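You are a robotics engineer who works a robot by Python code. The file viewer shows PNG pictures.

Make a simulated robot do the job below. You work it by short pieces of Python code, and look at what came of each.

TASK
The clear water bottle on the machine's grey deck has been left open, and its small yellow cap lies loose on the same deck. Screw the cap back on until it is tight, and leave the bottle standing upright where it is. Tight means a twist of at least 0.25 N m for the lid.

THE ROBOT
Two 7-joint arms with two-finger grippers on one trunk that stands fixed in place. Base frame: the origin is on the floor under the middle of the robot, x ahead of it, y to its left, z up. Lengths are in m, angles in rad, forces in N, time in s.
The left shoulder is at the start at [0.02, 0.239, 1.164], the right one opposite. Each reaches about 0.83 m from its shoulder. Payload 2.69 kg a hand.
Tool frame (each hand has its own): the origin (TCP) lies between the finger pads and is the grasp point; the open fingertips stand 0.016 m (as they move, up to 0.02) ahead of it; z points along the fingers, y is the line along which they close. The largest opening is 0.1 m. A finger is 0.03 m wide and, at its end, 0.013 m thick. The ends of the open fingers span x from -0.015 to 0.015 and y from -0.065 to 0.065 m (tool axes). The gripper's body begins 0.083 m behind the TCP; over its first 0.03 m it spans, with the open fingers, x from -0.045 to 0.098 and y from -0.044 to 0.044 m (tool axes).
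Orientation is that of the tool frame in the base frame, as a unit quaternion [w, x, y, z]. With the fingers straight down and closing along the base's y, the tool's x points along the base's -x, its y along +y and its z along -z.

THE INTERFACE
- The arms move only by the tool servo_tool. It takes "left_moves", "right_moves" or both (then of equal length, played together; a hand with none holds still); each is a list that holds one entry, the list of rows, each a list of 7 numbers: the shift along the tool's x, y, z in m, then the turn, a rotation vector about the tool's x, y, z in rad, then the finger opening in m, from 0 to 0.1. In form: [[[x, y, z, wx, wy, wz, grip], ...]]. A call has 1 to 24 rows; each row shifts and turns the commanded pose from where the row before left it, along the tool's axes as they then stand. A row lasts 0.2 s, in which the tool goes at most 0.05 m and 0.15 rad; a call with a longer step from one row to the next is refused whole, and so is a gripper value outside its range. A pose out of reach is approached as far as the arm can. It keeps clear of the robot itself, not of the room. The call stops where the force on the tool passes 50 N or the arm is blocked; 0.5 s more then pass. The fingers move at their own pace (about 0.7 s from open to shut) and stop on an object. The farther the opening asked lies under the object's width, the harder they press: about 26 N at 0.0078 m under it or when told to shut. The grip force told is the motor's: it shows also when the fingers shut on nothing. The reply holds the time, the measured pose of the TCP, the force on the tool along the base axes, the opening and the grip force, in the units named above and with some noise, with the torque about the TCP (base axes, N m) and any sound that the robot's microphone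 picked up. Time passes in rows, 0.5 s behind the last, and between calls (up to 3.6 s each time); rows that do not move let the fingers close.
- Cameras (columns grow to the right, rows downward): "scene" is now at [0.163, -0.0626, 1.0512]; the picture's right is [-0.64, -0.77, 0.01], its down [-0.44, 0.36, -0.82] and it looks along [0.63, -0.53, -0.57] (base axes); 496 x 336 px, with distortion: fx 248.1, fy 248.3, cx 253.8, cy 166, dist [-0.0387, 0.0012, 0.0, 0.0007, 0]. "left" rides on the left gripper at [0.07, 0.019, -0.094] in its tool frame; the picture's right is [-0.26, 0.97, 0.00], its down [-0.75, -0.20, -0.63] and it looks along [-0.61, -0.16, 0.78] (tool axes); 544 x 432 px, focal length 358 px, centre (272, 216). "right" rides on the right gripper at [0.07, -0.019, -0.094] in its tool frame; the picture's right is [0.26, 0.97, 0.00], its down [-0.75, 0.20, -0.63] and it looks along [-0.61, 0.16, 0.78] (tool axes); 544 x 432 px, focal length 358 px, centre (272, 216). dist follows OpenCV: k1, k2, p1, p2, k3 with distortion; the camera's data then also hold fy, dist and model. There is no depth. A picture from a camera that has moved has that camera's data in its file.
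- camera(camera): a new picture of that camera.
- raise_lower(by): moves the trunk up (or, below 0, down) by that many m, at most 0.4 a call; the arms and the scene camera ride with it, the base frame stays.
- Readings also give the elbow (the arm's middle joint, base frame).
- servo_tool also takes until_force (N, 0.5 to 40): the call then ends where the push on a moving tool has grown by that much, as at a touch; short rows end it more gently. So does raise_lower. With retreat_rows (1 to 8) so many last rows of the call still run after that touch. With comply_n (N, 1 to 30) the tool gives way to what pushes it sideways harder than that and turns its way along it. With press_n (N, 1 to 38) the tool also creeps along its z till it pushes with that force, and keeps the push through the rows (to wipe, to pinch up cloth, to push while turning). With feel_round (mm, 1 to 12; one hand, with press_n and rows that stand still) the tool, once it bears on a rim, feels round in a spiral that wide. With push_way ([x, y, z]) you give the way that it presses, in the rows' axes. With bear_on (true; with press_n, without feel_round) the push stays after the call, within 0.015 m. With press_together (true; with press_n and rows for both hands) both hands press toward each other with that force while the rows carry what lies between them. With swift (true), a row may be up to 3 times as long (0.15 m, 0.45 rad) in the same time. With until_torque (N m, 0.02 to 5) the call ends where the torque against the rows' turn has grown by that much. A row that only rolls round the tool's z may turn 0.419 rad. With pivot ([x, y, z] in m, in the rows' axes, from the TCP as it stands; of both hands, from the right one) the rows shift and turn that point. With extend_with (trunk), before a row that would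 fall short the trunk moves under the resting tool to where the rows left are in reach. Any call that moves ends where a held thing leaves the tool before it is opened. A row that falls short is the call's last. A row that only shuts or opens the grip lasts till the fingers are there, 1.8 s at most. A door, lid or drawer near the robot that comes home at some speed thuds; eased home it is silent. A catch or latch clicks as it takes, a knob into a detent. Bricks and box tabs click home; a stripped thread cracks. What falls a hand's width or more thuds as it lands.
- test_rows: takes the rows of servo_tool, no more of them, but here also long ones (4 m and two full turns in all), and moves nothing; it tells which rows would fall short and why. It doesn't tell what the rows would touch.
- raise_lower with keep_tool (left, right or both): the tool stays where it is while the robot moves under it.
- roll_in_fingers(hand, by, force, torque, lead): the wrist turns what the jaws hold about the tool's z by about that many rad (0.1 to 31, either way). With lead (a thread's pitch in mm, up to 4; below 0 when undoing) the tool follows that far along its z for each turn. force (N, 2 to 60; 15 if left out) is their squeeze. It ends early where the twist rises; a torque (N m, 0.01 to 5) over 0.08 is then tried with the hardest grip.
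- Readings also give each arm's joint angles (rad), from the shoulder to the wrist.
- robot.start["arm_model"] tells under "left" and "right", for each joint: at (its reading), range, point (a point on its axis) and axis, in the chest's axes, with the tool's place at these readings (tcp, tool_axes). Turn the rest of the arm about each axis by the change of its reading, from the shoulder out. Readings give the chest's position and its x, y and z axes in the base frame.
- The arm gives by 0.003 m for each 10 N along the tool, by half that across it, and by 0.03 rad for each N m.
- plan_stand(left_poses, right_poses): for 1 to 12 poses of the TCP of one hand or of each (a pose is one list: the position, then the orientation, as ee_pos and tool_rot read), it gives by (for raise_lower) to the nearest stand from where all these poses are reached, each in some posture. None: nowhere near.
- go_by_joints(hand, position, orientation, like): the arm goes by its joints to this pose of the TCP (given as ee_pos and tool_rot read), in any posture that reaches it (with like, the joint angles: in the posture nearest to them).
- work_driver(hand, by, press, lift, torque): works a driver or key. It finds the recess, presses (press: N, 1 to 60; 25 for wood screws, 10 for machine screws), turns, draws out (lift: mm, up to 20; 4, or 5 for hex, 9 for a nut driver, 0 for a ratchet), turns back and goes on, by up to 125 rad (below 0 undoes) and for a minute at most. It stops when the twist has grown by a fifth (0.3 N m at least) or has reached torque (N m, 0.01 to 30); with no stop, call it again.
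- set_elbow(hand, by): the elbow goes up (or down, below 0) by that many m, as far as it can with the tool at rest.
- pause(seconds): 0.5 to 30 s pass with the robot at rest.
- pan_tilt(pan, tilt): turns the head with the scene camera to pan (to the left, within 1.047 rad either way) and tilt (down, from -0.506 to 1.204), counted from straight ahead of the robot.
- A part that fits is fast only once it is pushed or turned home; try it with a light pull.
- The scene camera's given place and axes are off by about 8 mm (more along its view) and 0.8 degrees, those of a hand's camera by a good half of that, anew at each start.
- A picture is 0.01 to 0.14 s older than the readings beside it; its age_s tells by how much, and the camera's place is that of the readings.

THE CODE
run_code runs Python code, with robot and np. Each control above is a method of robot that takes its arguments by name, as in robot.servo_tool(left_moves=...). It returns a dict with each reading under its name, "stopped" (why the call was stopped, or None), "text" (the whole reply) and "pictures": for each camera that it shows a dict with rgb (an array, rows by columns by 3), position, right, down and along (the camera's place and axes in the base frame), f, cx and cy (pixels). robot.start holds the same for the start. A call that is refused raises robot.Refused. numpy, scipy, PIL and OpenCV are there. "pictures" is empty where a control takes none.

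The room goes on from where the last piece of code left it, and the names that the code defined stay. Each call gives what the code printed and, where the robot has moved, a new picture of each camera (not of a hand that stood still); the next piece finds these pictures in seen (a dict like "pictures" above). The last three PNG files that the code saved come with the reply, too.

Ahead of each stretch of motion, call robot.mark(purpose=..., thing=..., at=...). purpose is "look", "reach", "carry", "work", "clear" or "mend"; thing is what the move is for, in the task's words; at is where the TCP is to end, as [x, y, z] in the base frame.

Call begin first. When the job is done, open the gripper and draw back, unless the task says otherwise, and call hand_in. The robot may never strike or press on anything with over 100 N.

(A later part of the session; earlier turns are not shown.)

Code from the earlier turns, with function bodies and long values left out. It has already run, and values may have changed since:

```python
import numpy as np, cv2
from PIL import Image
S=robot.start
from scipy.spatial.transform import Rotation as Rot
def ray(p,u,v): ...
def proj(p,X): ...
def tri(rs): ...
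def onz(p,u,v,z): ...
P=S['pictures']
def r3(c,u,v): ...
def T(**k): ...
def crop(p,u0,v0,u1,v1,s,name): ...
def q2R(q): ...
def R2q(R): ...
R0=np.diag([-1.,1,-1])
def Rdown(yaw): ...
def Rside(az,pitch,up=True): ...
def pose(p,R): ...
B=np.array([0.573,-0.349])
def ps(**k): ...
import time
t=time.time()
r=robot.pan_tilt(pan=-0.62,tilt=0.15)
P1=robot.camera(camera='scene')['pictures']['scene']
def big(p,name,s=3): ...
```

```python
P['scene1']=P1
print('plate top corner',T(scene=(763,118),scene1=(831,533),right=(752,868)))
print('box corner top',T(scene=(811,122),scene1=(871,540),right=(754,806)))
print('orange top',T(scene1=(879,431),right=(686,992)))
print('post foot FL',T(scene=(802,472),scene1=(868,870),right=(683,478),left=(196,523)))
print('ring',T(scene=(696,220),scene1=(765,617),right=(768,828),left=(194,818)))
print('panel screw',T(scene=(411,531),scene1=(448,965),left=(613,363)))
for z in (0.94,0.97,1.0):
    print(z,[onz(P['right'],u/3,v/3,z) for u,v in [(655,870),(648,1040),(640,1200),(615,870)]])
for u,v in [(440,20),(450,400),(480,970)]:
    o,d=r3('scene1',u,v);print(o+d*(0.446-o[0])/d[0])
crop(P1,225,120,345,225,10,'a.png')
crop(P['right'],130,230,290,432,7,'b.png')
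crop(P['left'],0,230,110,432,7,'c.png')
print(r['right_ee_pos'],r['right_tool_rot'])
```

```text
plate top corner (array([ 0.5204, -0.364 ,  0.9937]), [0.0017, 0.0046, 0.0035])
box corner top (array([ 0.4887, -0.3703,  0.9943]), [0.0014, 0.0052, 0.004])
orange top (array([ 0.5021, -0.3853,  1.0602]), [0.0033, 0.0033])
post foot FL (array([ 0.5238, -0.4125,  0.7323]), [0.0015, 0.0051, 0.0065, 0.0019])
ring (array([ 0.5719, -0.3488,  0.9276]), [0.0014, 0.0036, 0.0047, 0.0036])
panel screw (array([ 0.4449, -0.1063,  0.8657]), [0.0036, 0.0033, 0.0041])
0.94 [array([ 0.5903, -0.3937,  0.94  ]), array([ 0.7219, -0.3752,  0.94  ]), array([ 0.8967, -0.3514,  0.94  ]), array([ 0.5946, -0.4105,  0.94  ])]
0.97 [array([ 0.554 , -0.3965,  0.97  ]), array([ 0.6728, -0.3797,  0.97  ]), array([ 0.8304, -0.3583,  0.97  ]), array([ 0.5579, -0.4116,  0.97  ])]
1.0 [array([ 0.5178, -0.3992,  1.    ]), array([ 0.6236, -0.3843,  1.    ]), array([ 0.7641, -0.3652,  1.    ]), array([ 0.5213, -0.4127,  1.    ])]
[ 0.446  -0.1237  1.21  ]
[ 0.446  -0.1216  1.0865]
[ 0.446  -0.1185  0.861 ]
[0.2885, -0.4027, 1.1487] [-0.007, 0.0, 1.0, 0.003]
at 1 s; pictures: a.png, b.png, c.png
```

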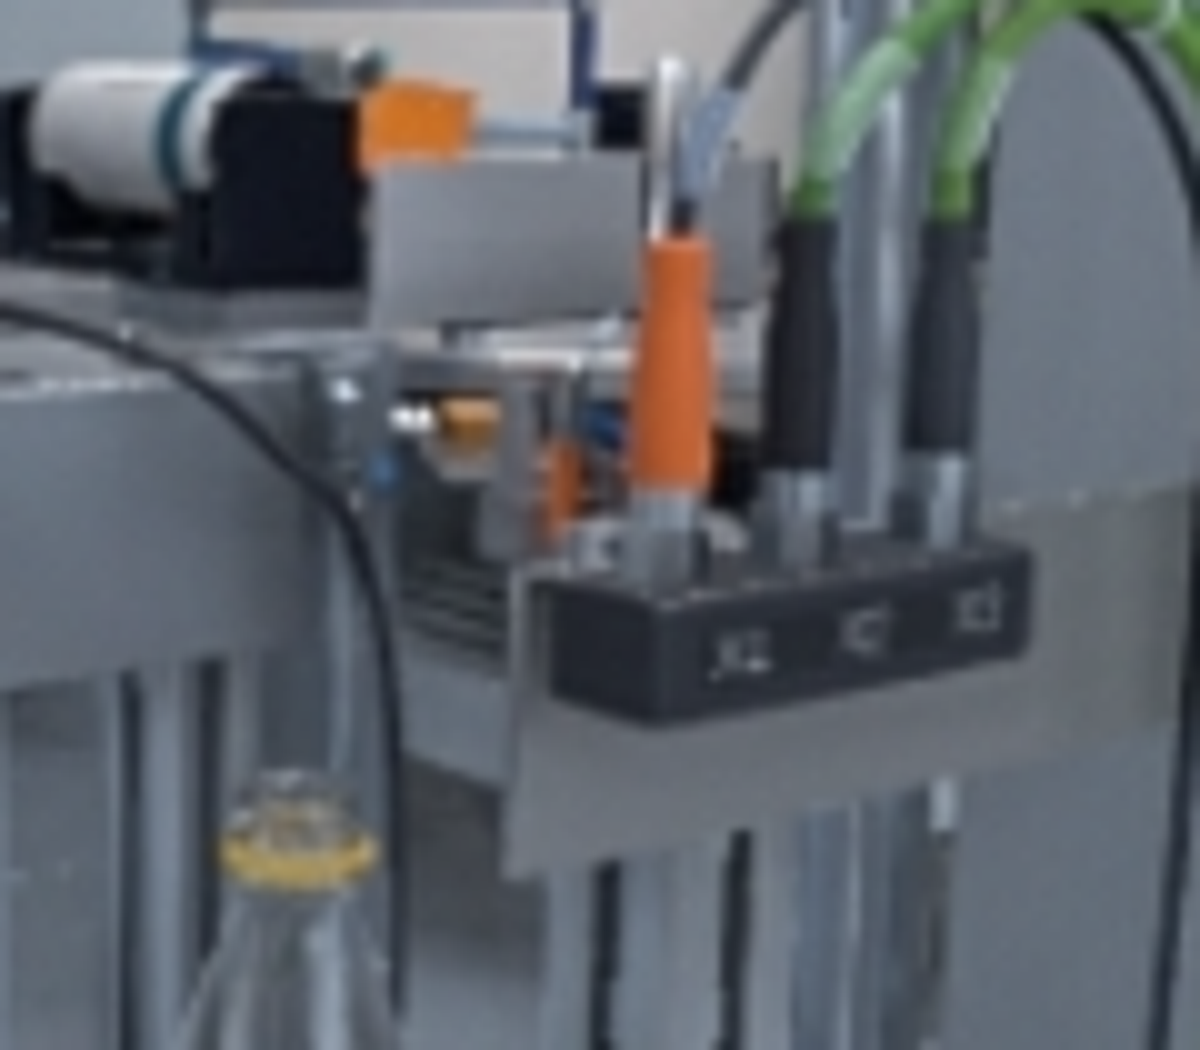

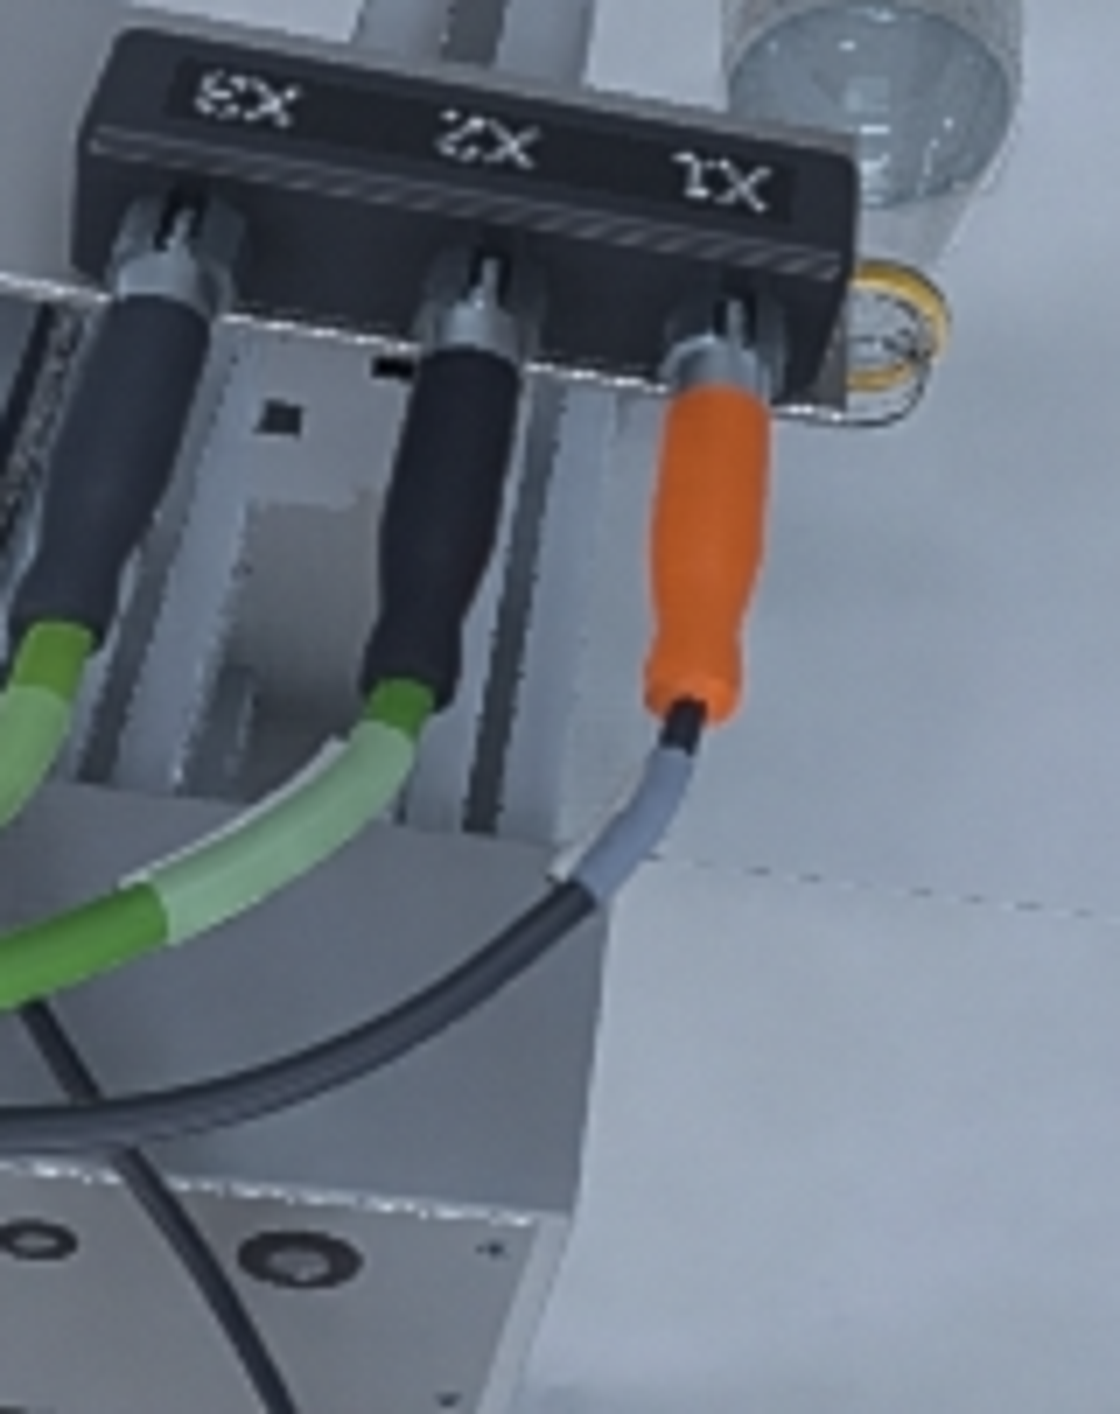

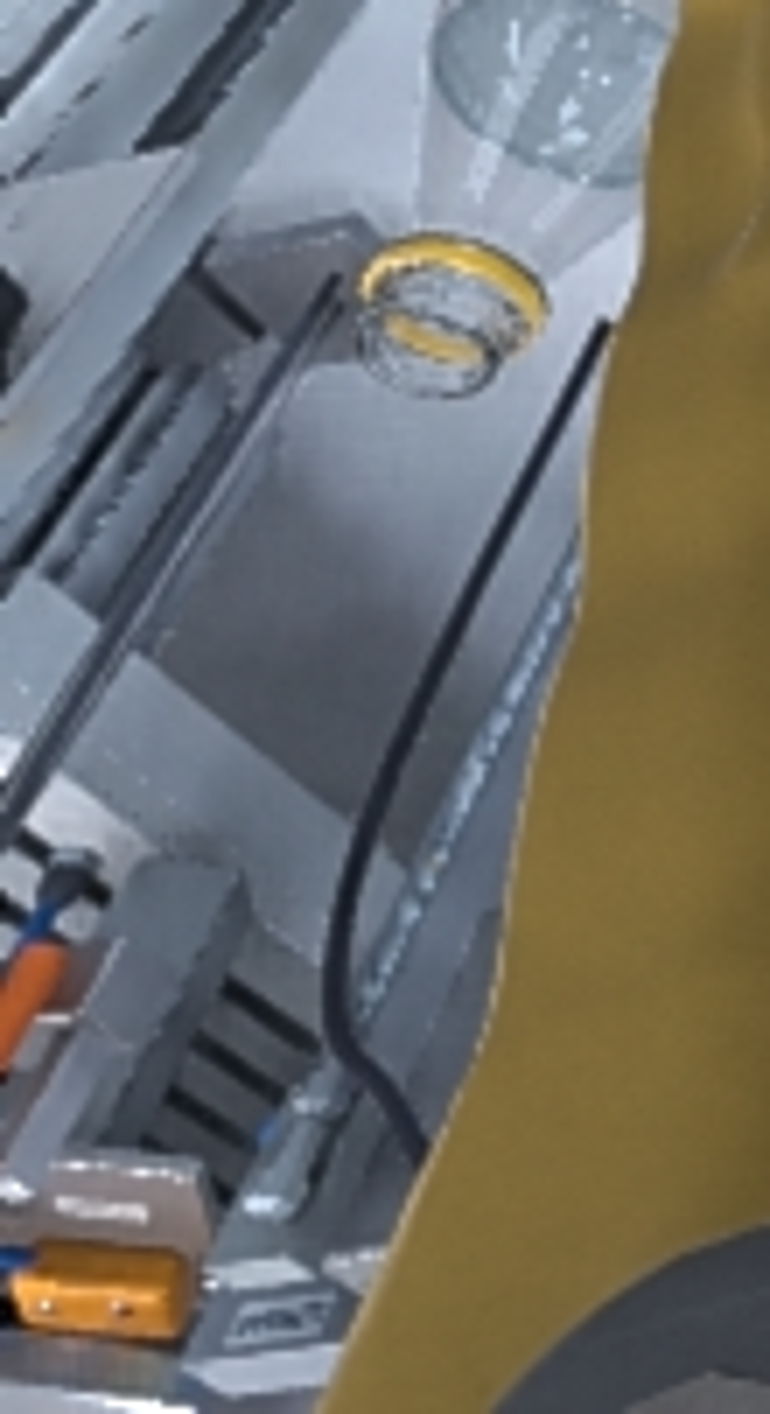

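```python
last=r
LOG=[]
def cur(h='right',rr=None):
    rr=rr or last
    return np.array(rr[h+'_ee_pos']),q2R(rr[h+'_tool_rot'])
def rows_from(p,R,poses,grips):
    rows=[]
    for (p2,R2),g in zip(poses,grips):
        rows.append([float(v) for v in (*(R.T@(p2-p)),*Rot.from_matrix(R.T@R2).as_rotvec(),g)])
        p,R=p2,R2
    return rows
def ease(n):
    t=np.arange(1,n+1)/n
    return 0.4*t+0.6*(3*t**2-2*t**3)
def bez(pts,t):
    pts=[np.array(p,float) for p in pts]
    while len(pts)>1: pts=[a*(1-t)+b*t for a,b in zip(pts,pts[1:])]
    return pts[0]
def path(p1,R1,g1,n,via=(),g0=None,h='right'):
    p,R=cur(h)
    w=Rot.from_matrix(R.T@R1).as_rotvec()
    ts=ease(n)
    g0=g1 if g0 is None else g0
    return rows_from(p,R,[(bez([p,*via,p1],t),R@Rot.from_rotvec(w*t).as_matrix()) for t in ts],[g0+(g1-g0)*t for t in ts])
def show(r,h='right'):
    print('\n'.join(l for l in r['text'].split('\n') if not l.startswith(('left' if h=='right' else 'right','trunk','head'))))
def run(rows,**k):
    global last
    last=robot.servo_tool(right_moves=[rows],**k);LOG.append(last);show(last);return last
rows=path([0.40,-0.225,0.89],Rdown(0),0.06,12,g0=0.1)
t=robot.test_rows(right_moves=[rows]);print(t['text'])
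```

```text
every row is in reach
at 1 s; pictures: scene
```

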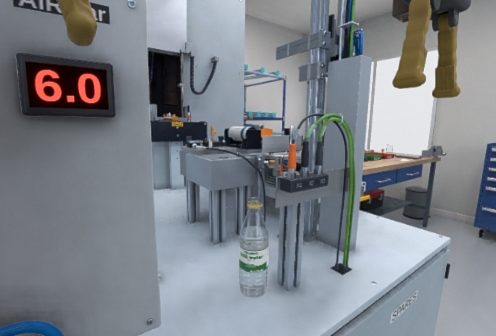

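```python
robot.mark(purpose="reach",thing="yellow cap",at=[0.451,-0.183,0.746])
r=run(rows)
V=[]  # (picture, readings)
def grab(name=None,s=3):
    c=robot.camera(camera='right')
    V.append((c['pictures']['right'],last))
    if name: big(c['pictures']['right'],name,s)
    return c
V.append((S['pictures']['right'],S))
c=grab('a.png');print(c.keys(),c['text'])
P2=robot.camera(camera='scene')['pictures']['scene'];big(P2,'b.png')
```

```text
time: 4.8
right_ee_pos: [0.4011, -0.2246, 0.89]
right_tool_rot: [0.002, 0.0, 1.0, -0.001]
right_ft_force: [0.1, 0.7, -0.3]
right_moment: [0.02, -0.03, -0.03]
right_gripper_width: 0.0598
right_grip_force: 0.0
right_joint angles: [2.372, -0.227, -0.112, 2.073, 0.723, -0.367, -0.606]
right_elbow: [0.2609, -0.1702, 1.3712]
right joints allow a turn about the tool's z of: [0.349, -4.014]
chest position: [0.0207, 0.0002, 1.1639]
chest axes: [[0.9999, -0.0001, -0.0173], [0.0001, 1.0, 0.0], [0.0173, 0.0, 0.9999]]
dict_keys(['stopped', 'text', 'taken', 'pictures']) taken
at 5 s; pictures: scene, right, a.png, b.png
```

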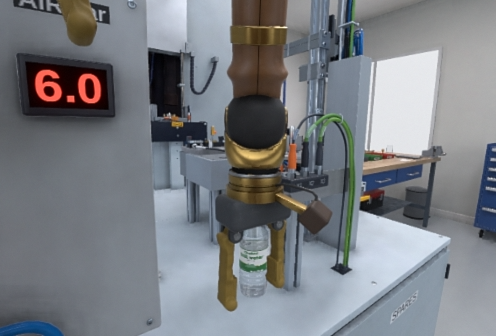

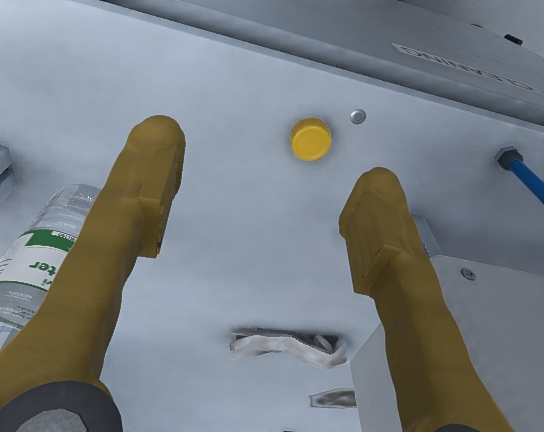

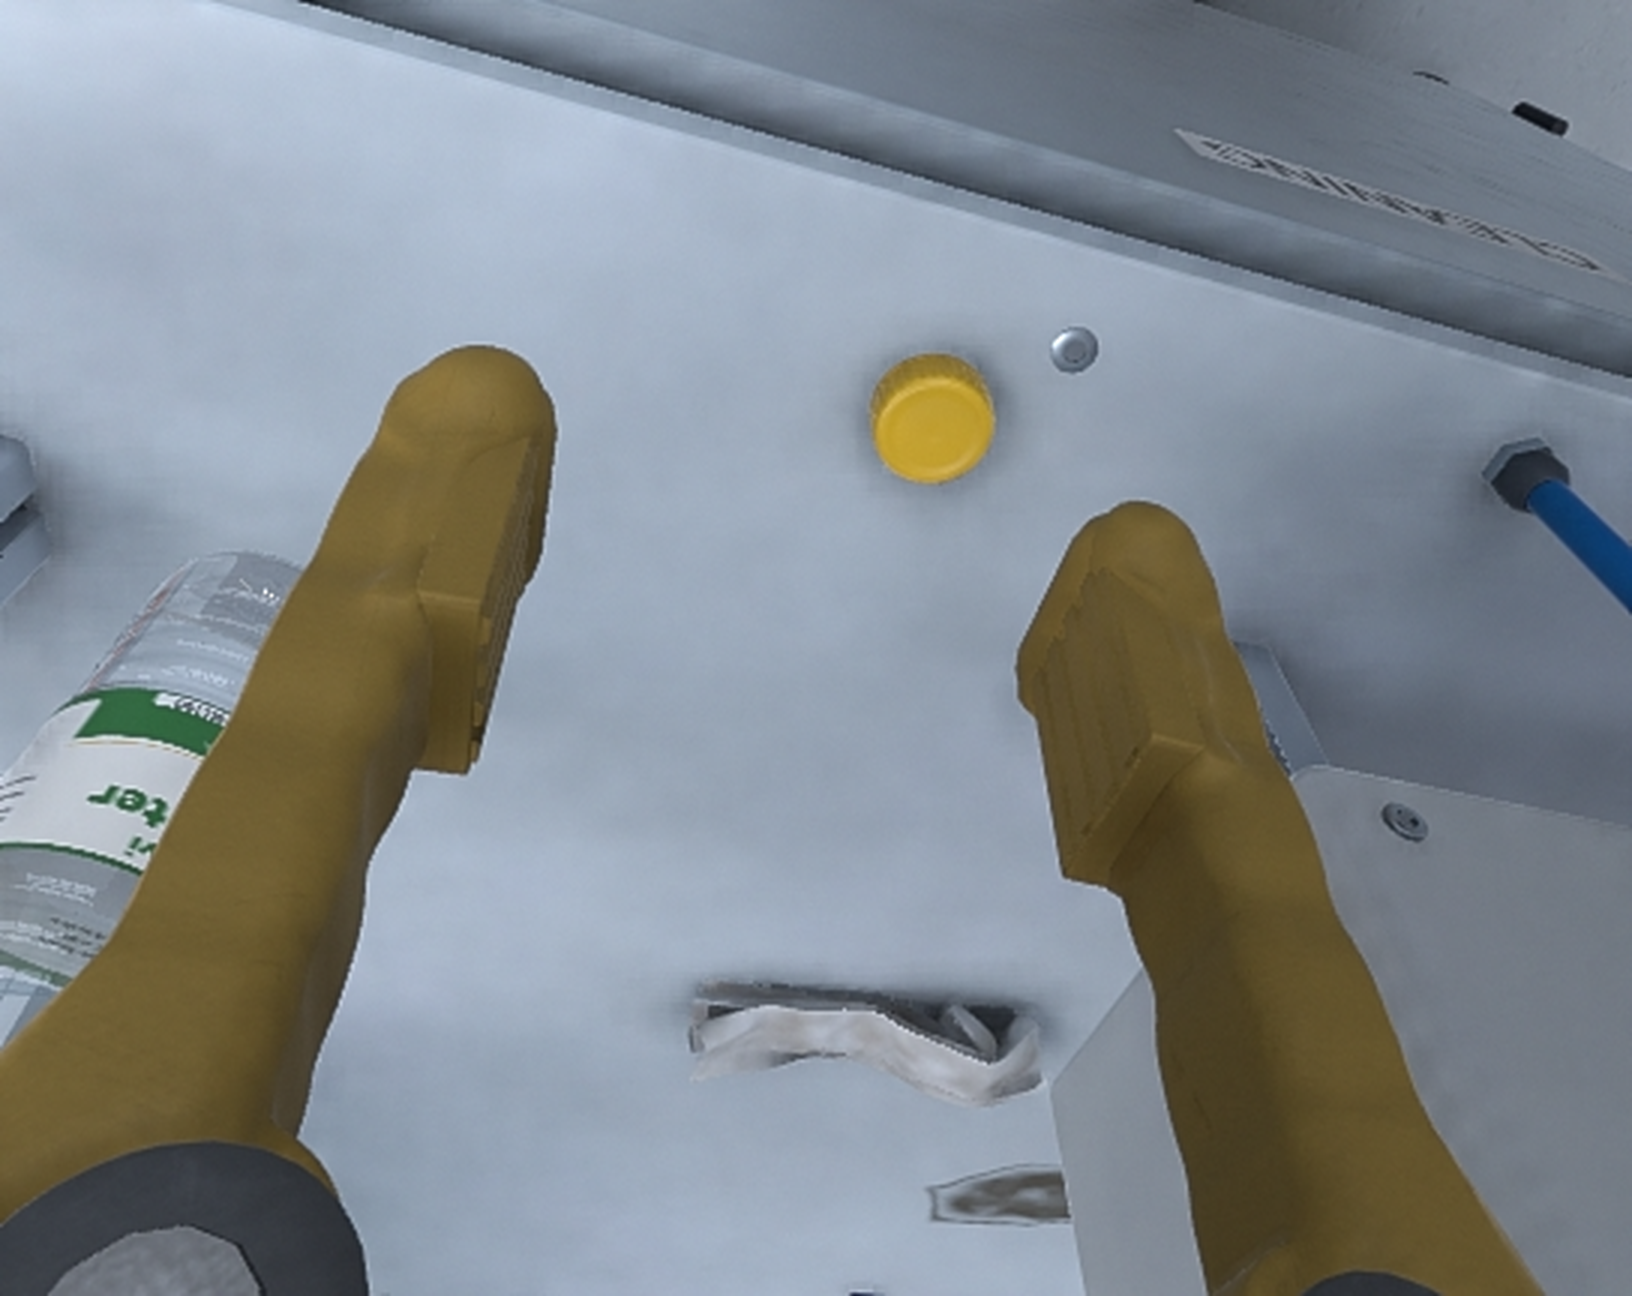

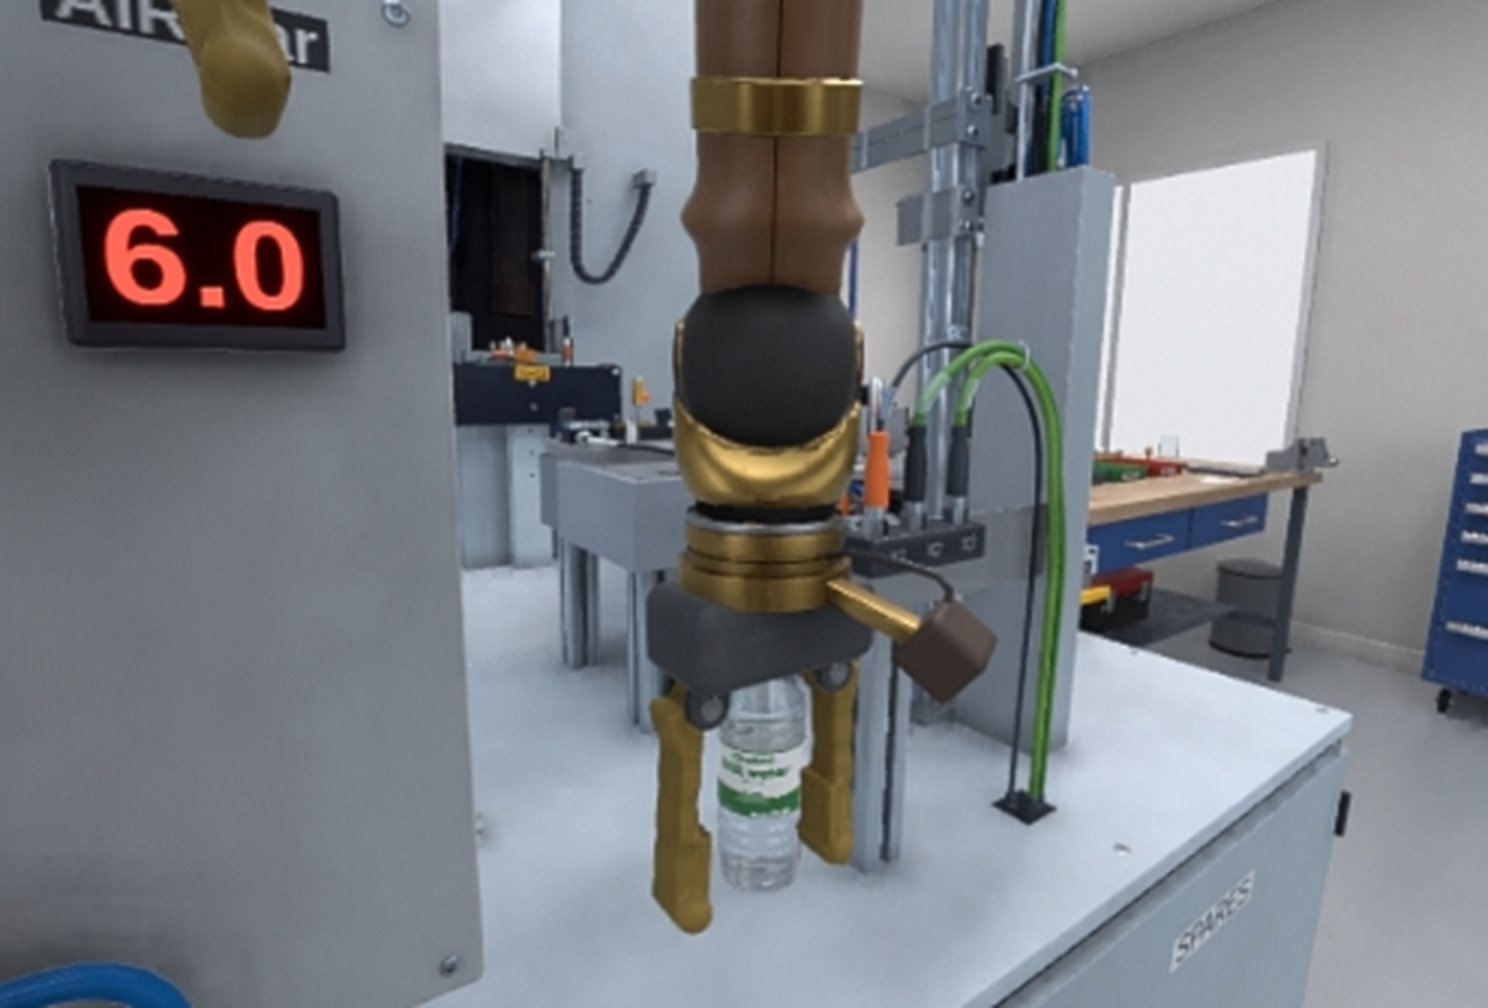

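```python
P['r1']=V[1][0];P['scene2']=P2
print({a:b for a,b in V[1][0].items() if a!='rgb'})
print({a:b for a,b in seen['right'].items() if a!='rgb'})
print('cap',T(right=(1131,465),r1=(934,429)),T(right=(1131,465),r1=(934,429),left=(510,309)))
print('screw',T(right=(1197,429),r1=(1073,349)),T(right=(1197,429),r1=(1073,349),left=(546,237)))
print('pscrew',T(r1=(1404,821),left=(613,363)),T(r1=(1404,821),scene=(411,531),scene1=(448,965)))
for i in range(5):
    c=robot.camera(camera='right')['pictures']['right'];print(c['position'],c['along'],c['age_s'])
crop(P['r1'],280,100,375,170,12,'a.png');crop(P['right'],355,130,410,172,20,'b.png')
crop(P2,205,195,300,320,9,'c.png')
```

```text
{'position': array([ 0.3311, -0.2449,  0.9862]), 'right': array([-0.2585,  0.966 , -0.002 ]), 'down': array([0.7472, 0.2012, 0.6335]), 'along': array([ 0.6123,  0.1623, -0.7738]), 'f': 357.6, 'cx': 272.0, 'cy': 216.0, 'age_s': 0.101}
{'position': array([ 0.3311, -0.2449,  0.9862]), 'right': array([-0.2585,  0.966 , -0.002 ]), 'down': array([0.7472, 0.2012, 0.6335]), 'along': array([ 0.6123,  0.1623, -0.7738]), 'f': 357.6, 'cx': 272.0, 'cy': 216.0, 'age_s': 0.101}
cap (array([ 0.4509, -0.1813,  0.7304]), [0.002, 0.002]) (array([ 0.4521, -0.1818,  0.7313]), [0.0034, 0.0008, 0.003])
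screw (array([ 0.429 , -0.1473,  0.7106]), [0.0011, 0.0011]) (array([ 0.4261, -0.1527,  0.7227]), [0.0027, 0.001, 0.0031])
pscrew (array([ 0.4465, -0.1048,  0.8559]), [0.0009, 0.0009]) (array([ 0.4447, -0.1088,  0.8639]), [0.0049, 0.0009, 0.0051])
[ 0.3311 -0.2449  0.9862] [ 0.6123  0.1623 -0.7738] 0.101
[ 0.3311 -0.2449  0.9862] [ 0.6123  0.1623 -0.7738] 0.101
[ 0.3311 -0.2449  0.9862] [ 0.6123  0.1623 -0.7738] 0.101
[ 0.3311 -0.2449  0.9862] [ 0.6123  0.1623 -0.7738] 0.101
[ 0.3311 -0.2449  0.9862] [ 0.6123  0.1623 -0.7738] 0.101
at 5 s; pictures: a.png, b.png, c.png
```

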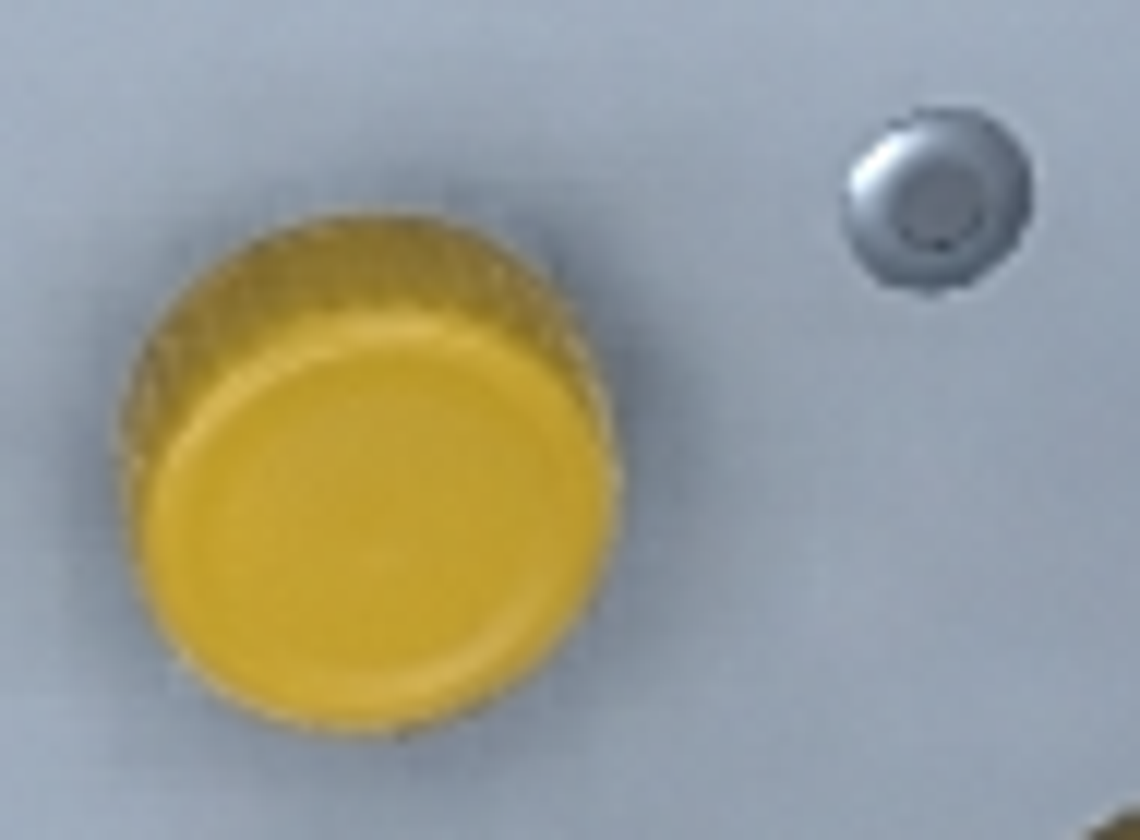

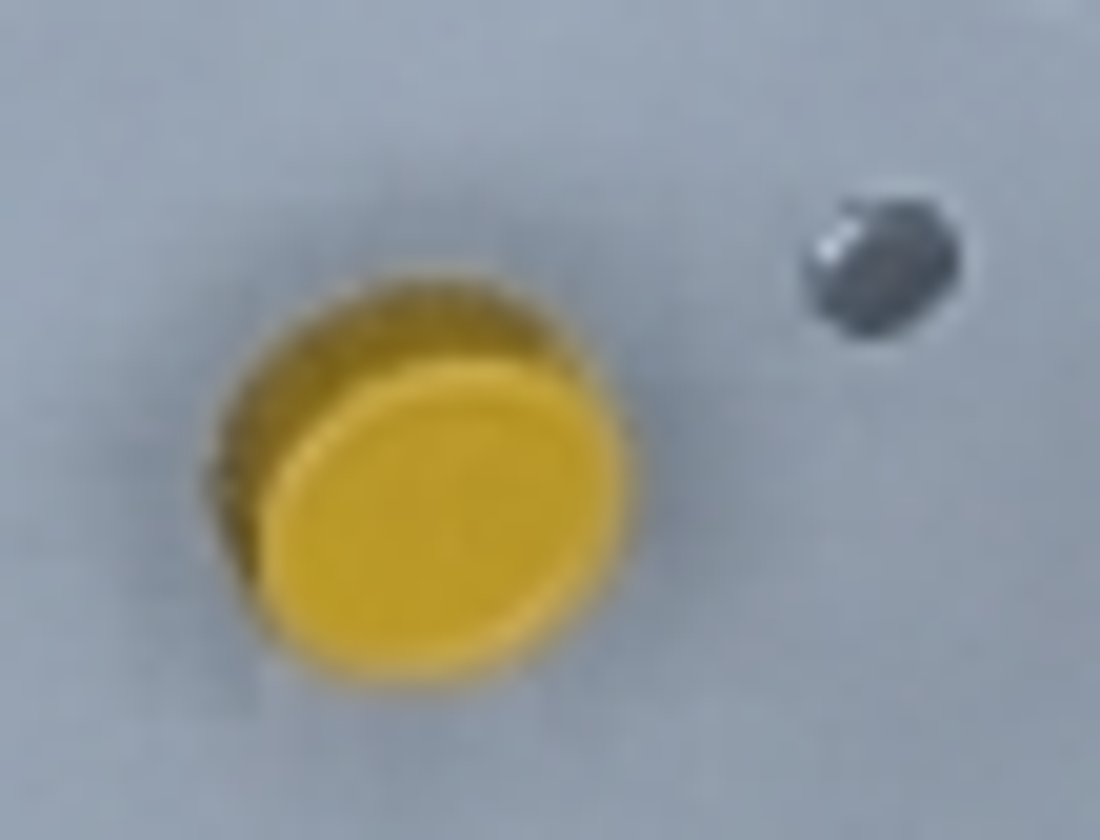

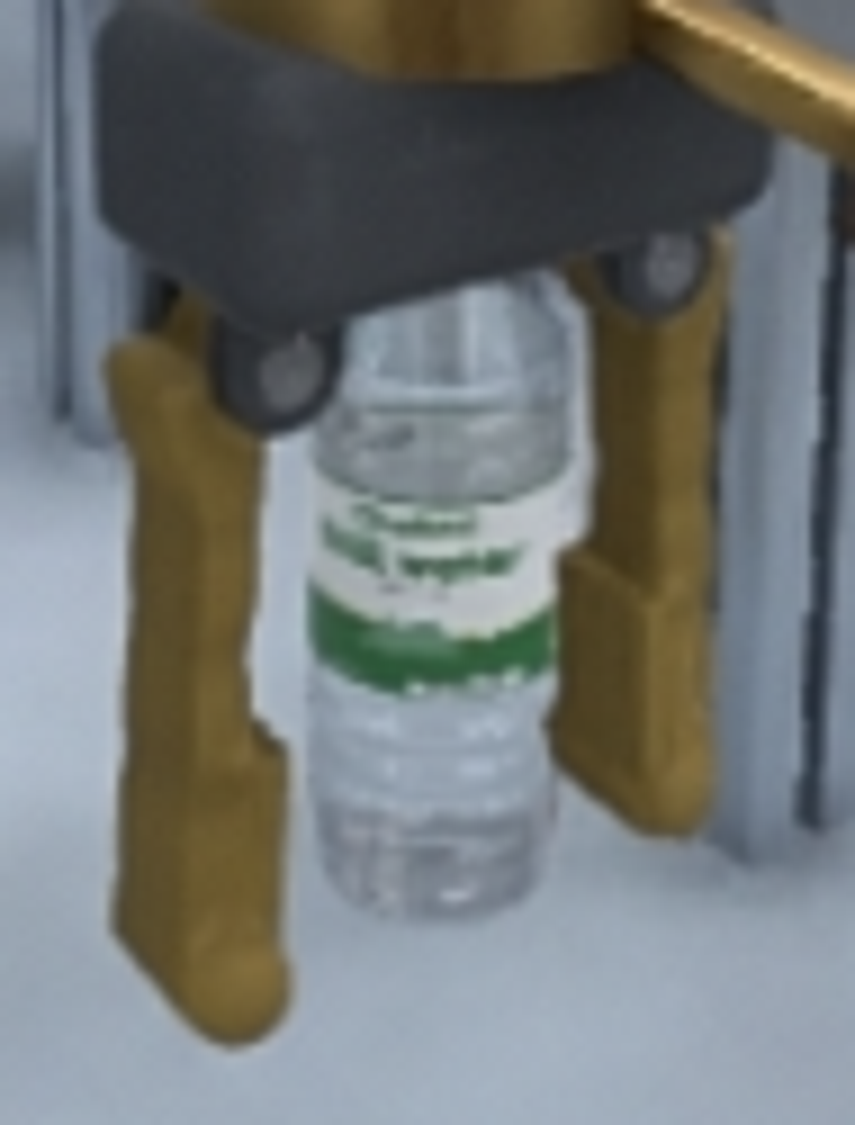

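```python
rows=path([0.451,-0.183,0.78],Rdown(0),0.05,8,via=[[0.445,-0.188,0.84]],g0=0.06)
print(robot.test_rows(right_moves=[rows])['text'])
r=run(rows)
c=grab('a.png');P['r2']=V[-1][0]
P['scene3']=robot.camera(camera='scene')['pictures']['scene'];big(P['scene3'],'b.png')
```

```text
every row is in reach
time: 7.1
right_ee_pos: [0.4505, -0.1837, 0.7824]
right_tool_rot: [-0.002, -0.002, 1.0, 0.001]
right_ft_force: [0.2, -0.6, 0.6]
right_moment: [0.01, 0.0, 0.0]
right_gripper_width: 0.0501
right_grip_force: 0.1
right_joint angles: [2.005, -0.248, -0.065, 1.719, 0.56, -0.309, -0.342]
right_elbow: [0.3163, -0.1625, 1.2683]
right joints allow a turn about the tool's z of: [0.524, -4.014]
chest position: [0.0208, 0.0002, 1.164]
chest axes: [[0.9998, -0.0001, -0.0173], [0.0001, 1.0, 0.0], [0.0173, 0.0, 0.9998]]
at 7 s; pictures: scene, right, a.png, b.png
```

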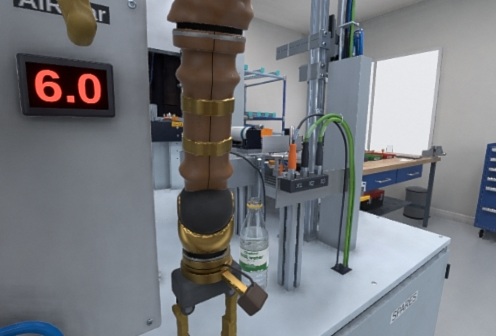

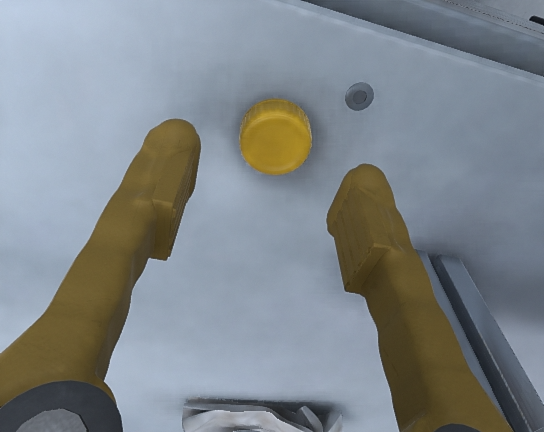

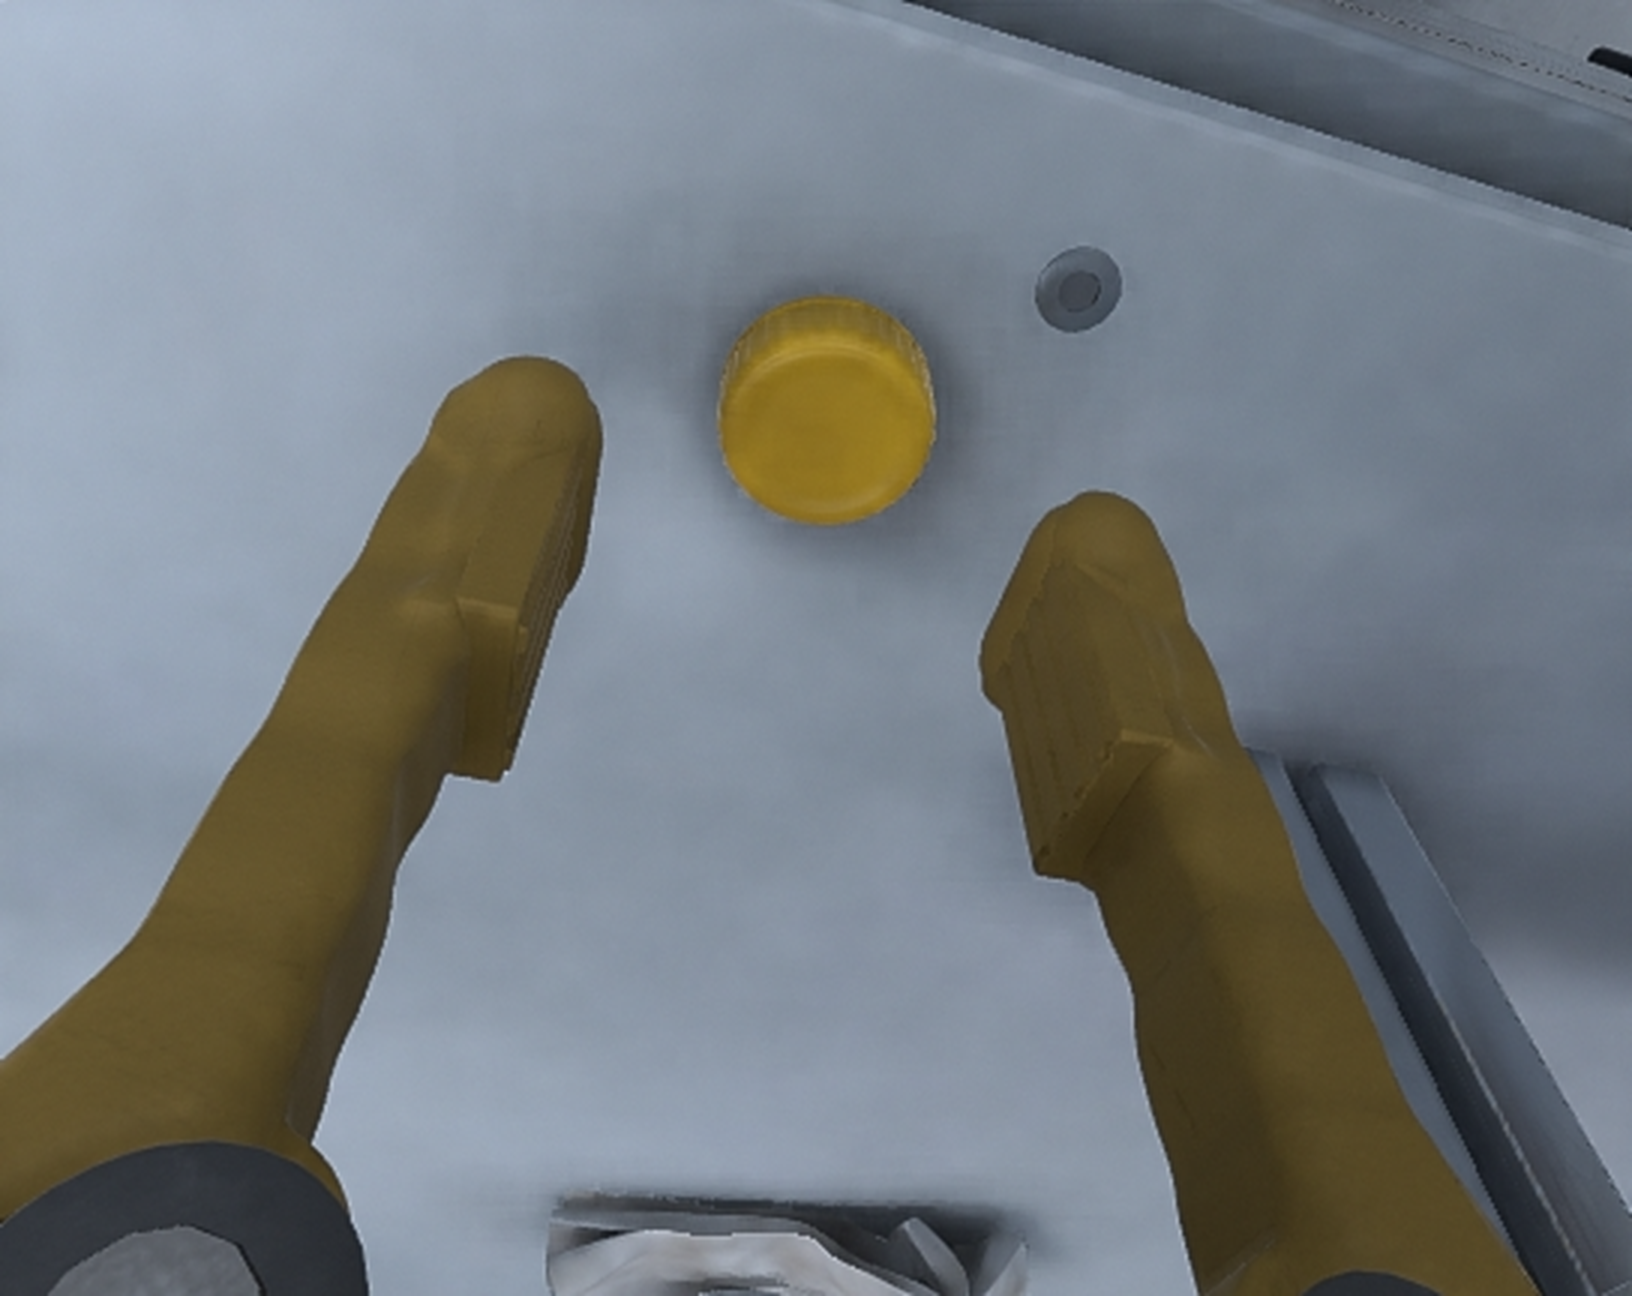

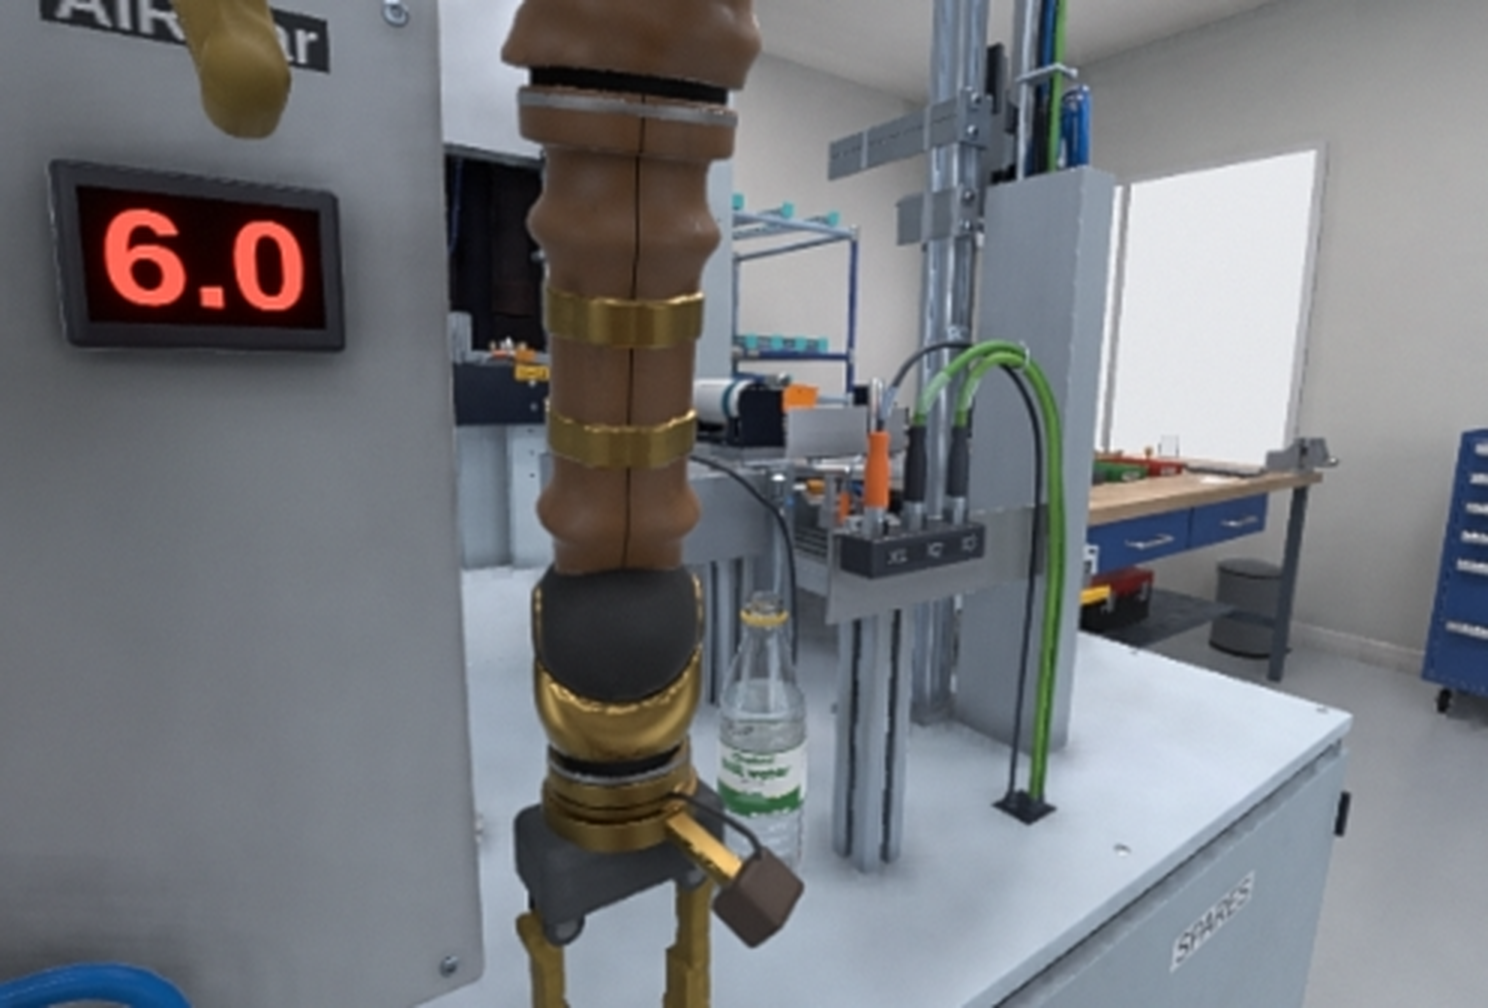

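```python
def sheet(items,name,s=12,half=16,cols=4,gain=1.0):
    tiles=[]
    for c,u,v in items:
        im=P[c]['rgb'];u0,v0=int(round(u))-half,int(round(v))-half
        pad=cv2.copyMakeBorder(im,60,60,60,60,cv2.BORDER_CONSTANT)
        t=pad[v0+60:v0+60+2*half,u0+60:u0+60+2*half].astype(float)*gain
        t=cv2.resize(np.clip(t,0,255).astype(np.uint8),None,fx=s,fy=s,interpolation=cv2.INTER_CUBIC)
        x,y=int((u-u0+.5)*s),int((v-v0+.5)*s)
        cv2.circle(t,(x,y),3,(255,0,0),-1)
        cv2.putText(t,f'{c} {u:.1f},{v:.1f}',(4,16),0,0.55,(255,255,255),1)
        tiles.append(t)
    while len(tiles)%cols: tiles.append(np.zeros_like(tiles[0]))
    Image.fromarray(np.vstack([np.hstack(tiles[i:i+cols]) for i in range(0,len(tiles),cols)])).save(name)
f3=lambda u,v:((u+.5)/3-.5,(v+.5)/3-.5)
pads={'right':[(320,583),(324,759),(1281,770),(1179,905)],'r1':[(478,603),(467,772),(1152,736),(1066,877)],'r2':[(515,609),(499,779),(1123,734),(1039,874)]}
sheet([(c,*f3(*uv)) for c in pads for uv in pads[c]],'a.png',gain=1.7)
print('cap',T(right=(1131,465),r1=(934,429),r2=(827,431)),T(r1=(934,429),r2=(827,431)))
print('screw',T(right=(1197,429),r1=(1073,349),r2=(1078,289)),T(r1=(1073,349),r2=(1078,289)))
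for p,rr in V:
    pp,RR=cur('right',rr);print(RR.T@(p['position']-pp),RR.T@p['right'],RR.T@p['along'])
```

```text
cap (array([ 0.4507, -0.1815,  0.7308]), [0.002, 0.002, 0.0001]) (array([ 0.4514, -0.1814,  0.7317]), [0.001, 0.001])
screw (array([ 0.4267, -0.1491,  0.7151]), [0.0007, 0.0017, 0.0012]) (array([ 0.4135, -0.1632,  0.7566]), [0.0005, 0.0005])
[ 0.0706 -0.0191 -0.0951] [0.2587 0.966  0.0007] [-0.6087  0.1624  0.7766]
[ 0.0696 -0.0205 -0.0964] [ 0.2585  0.966  -0.001 ] [-0.6092  0.1638  0.7759]
[ 0.0727 -0.0189 -0.094 ] [0.2596 0.9657 0.0014] [-0.6089  0.1625  0.7764]
at 7 s; pictures: a.png
```

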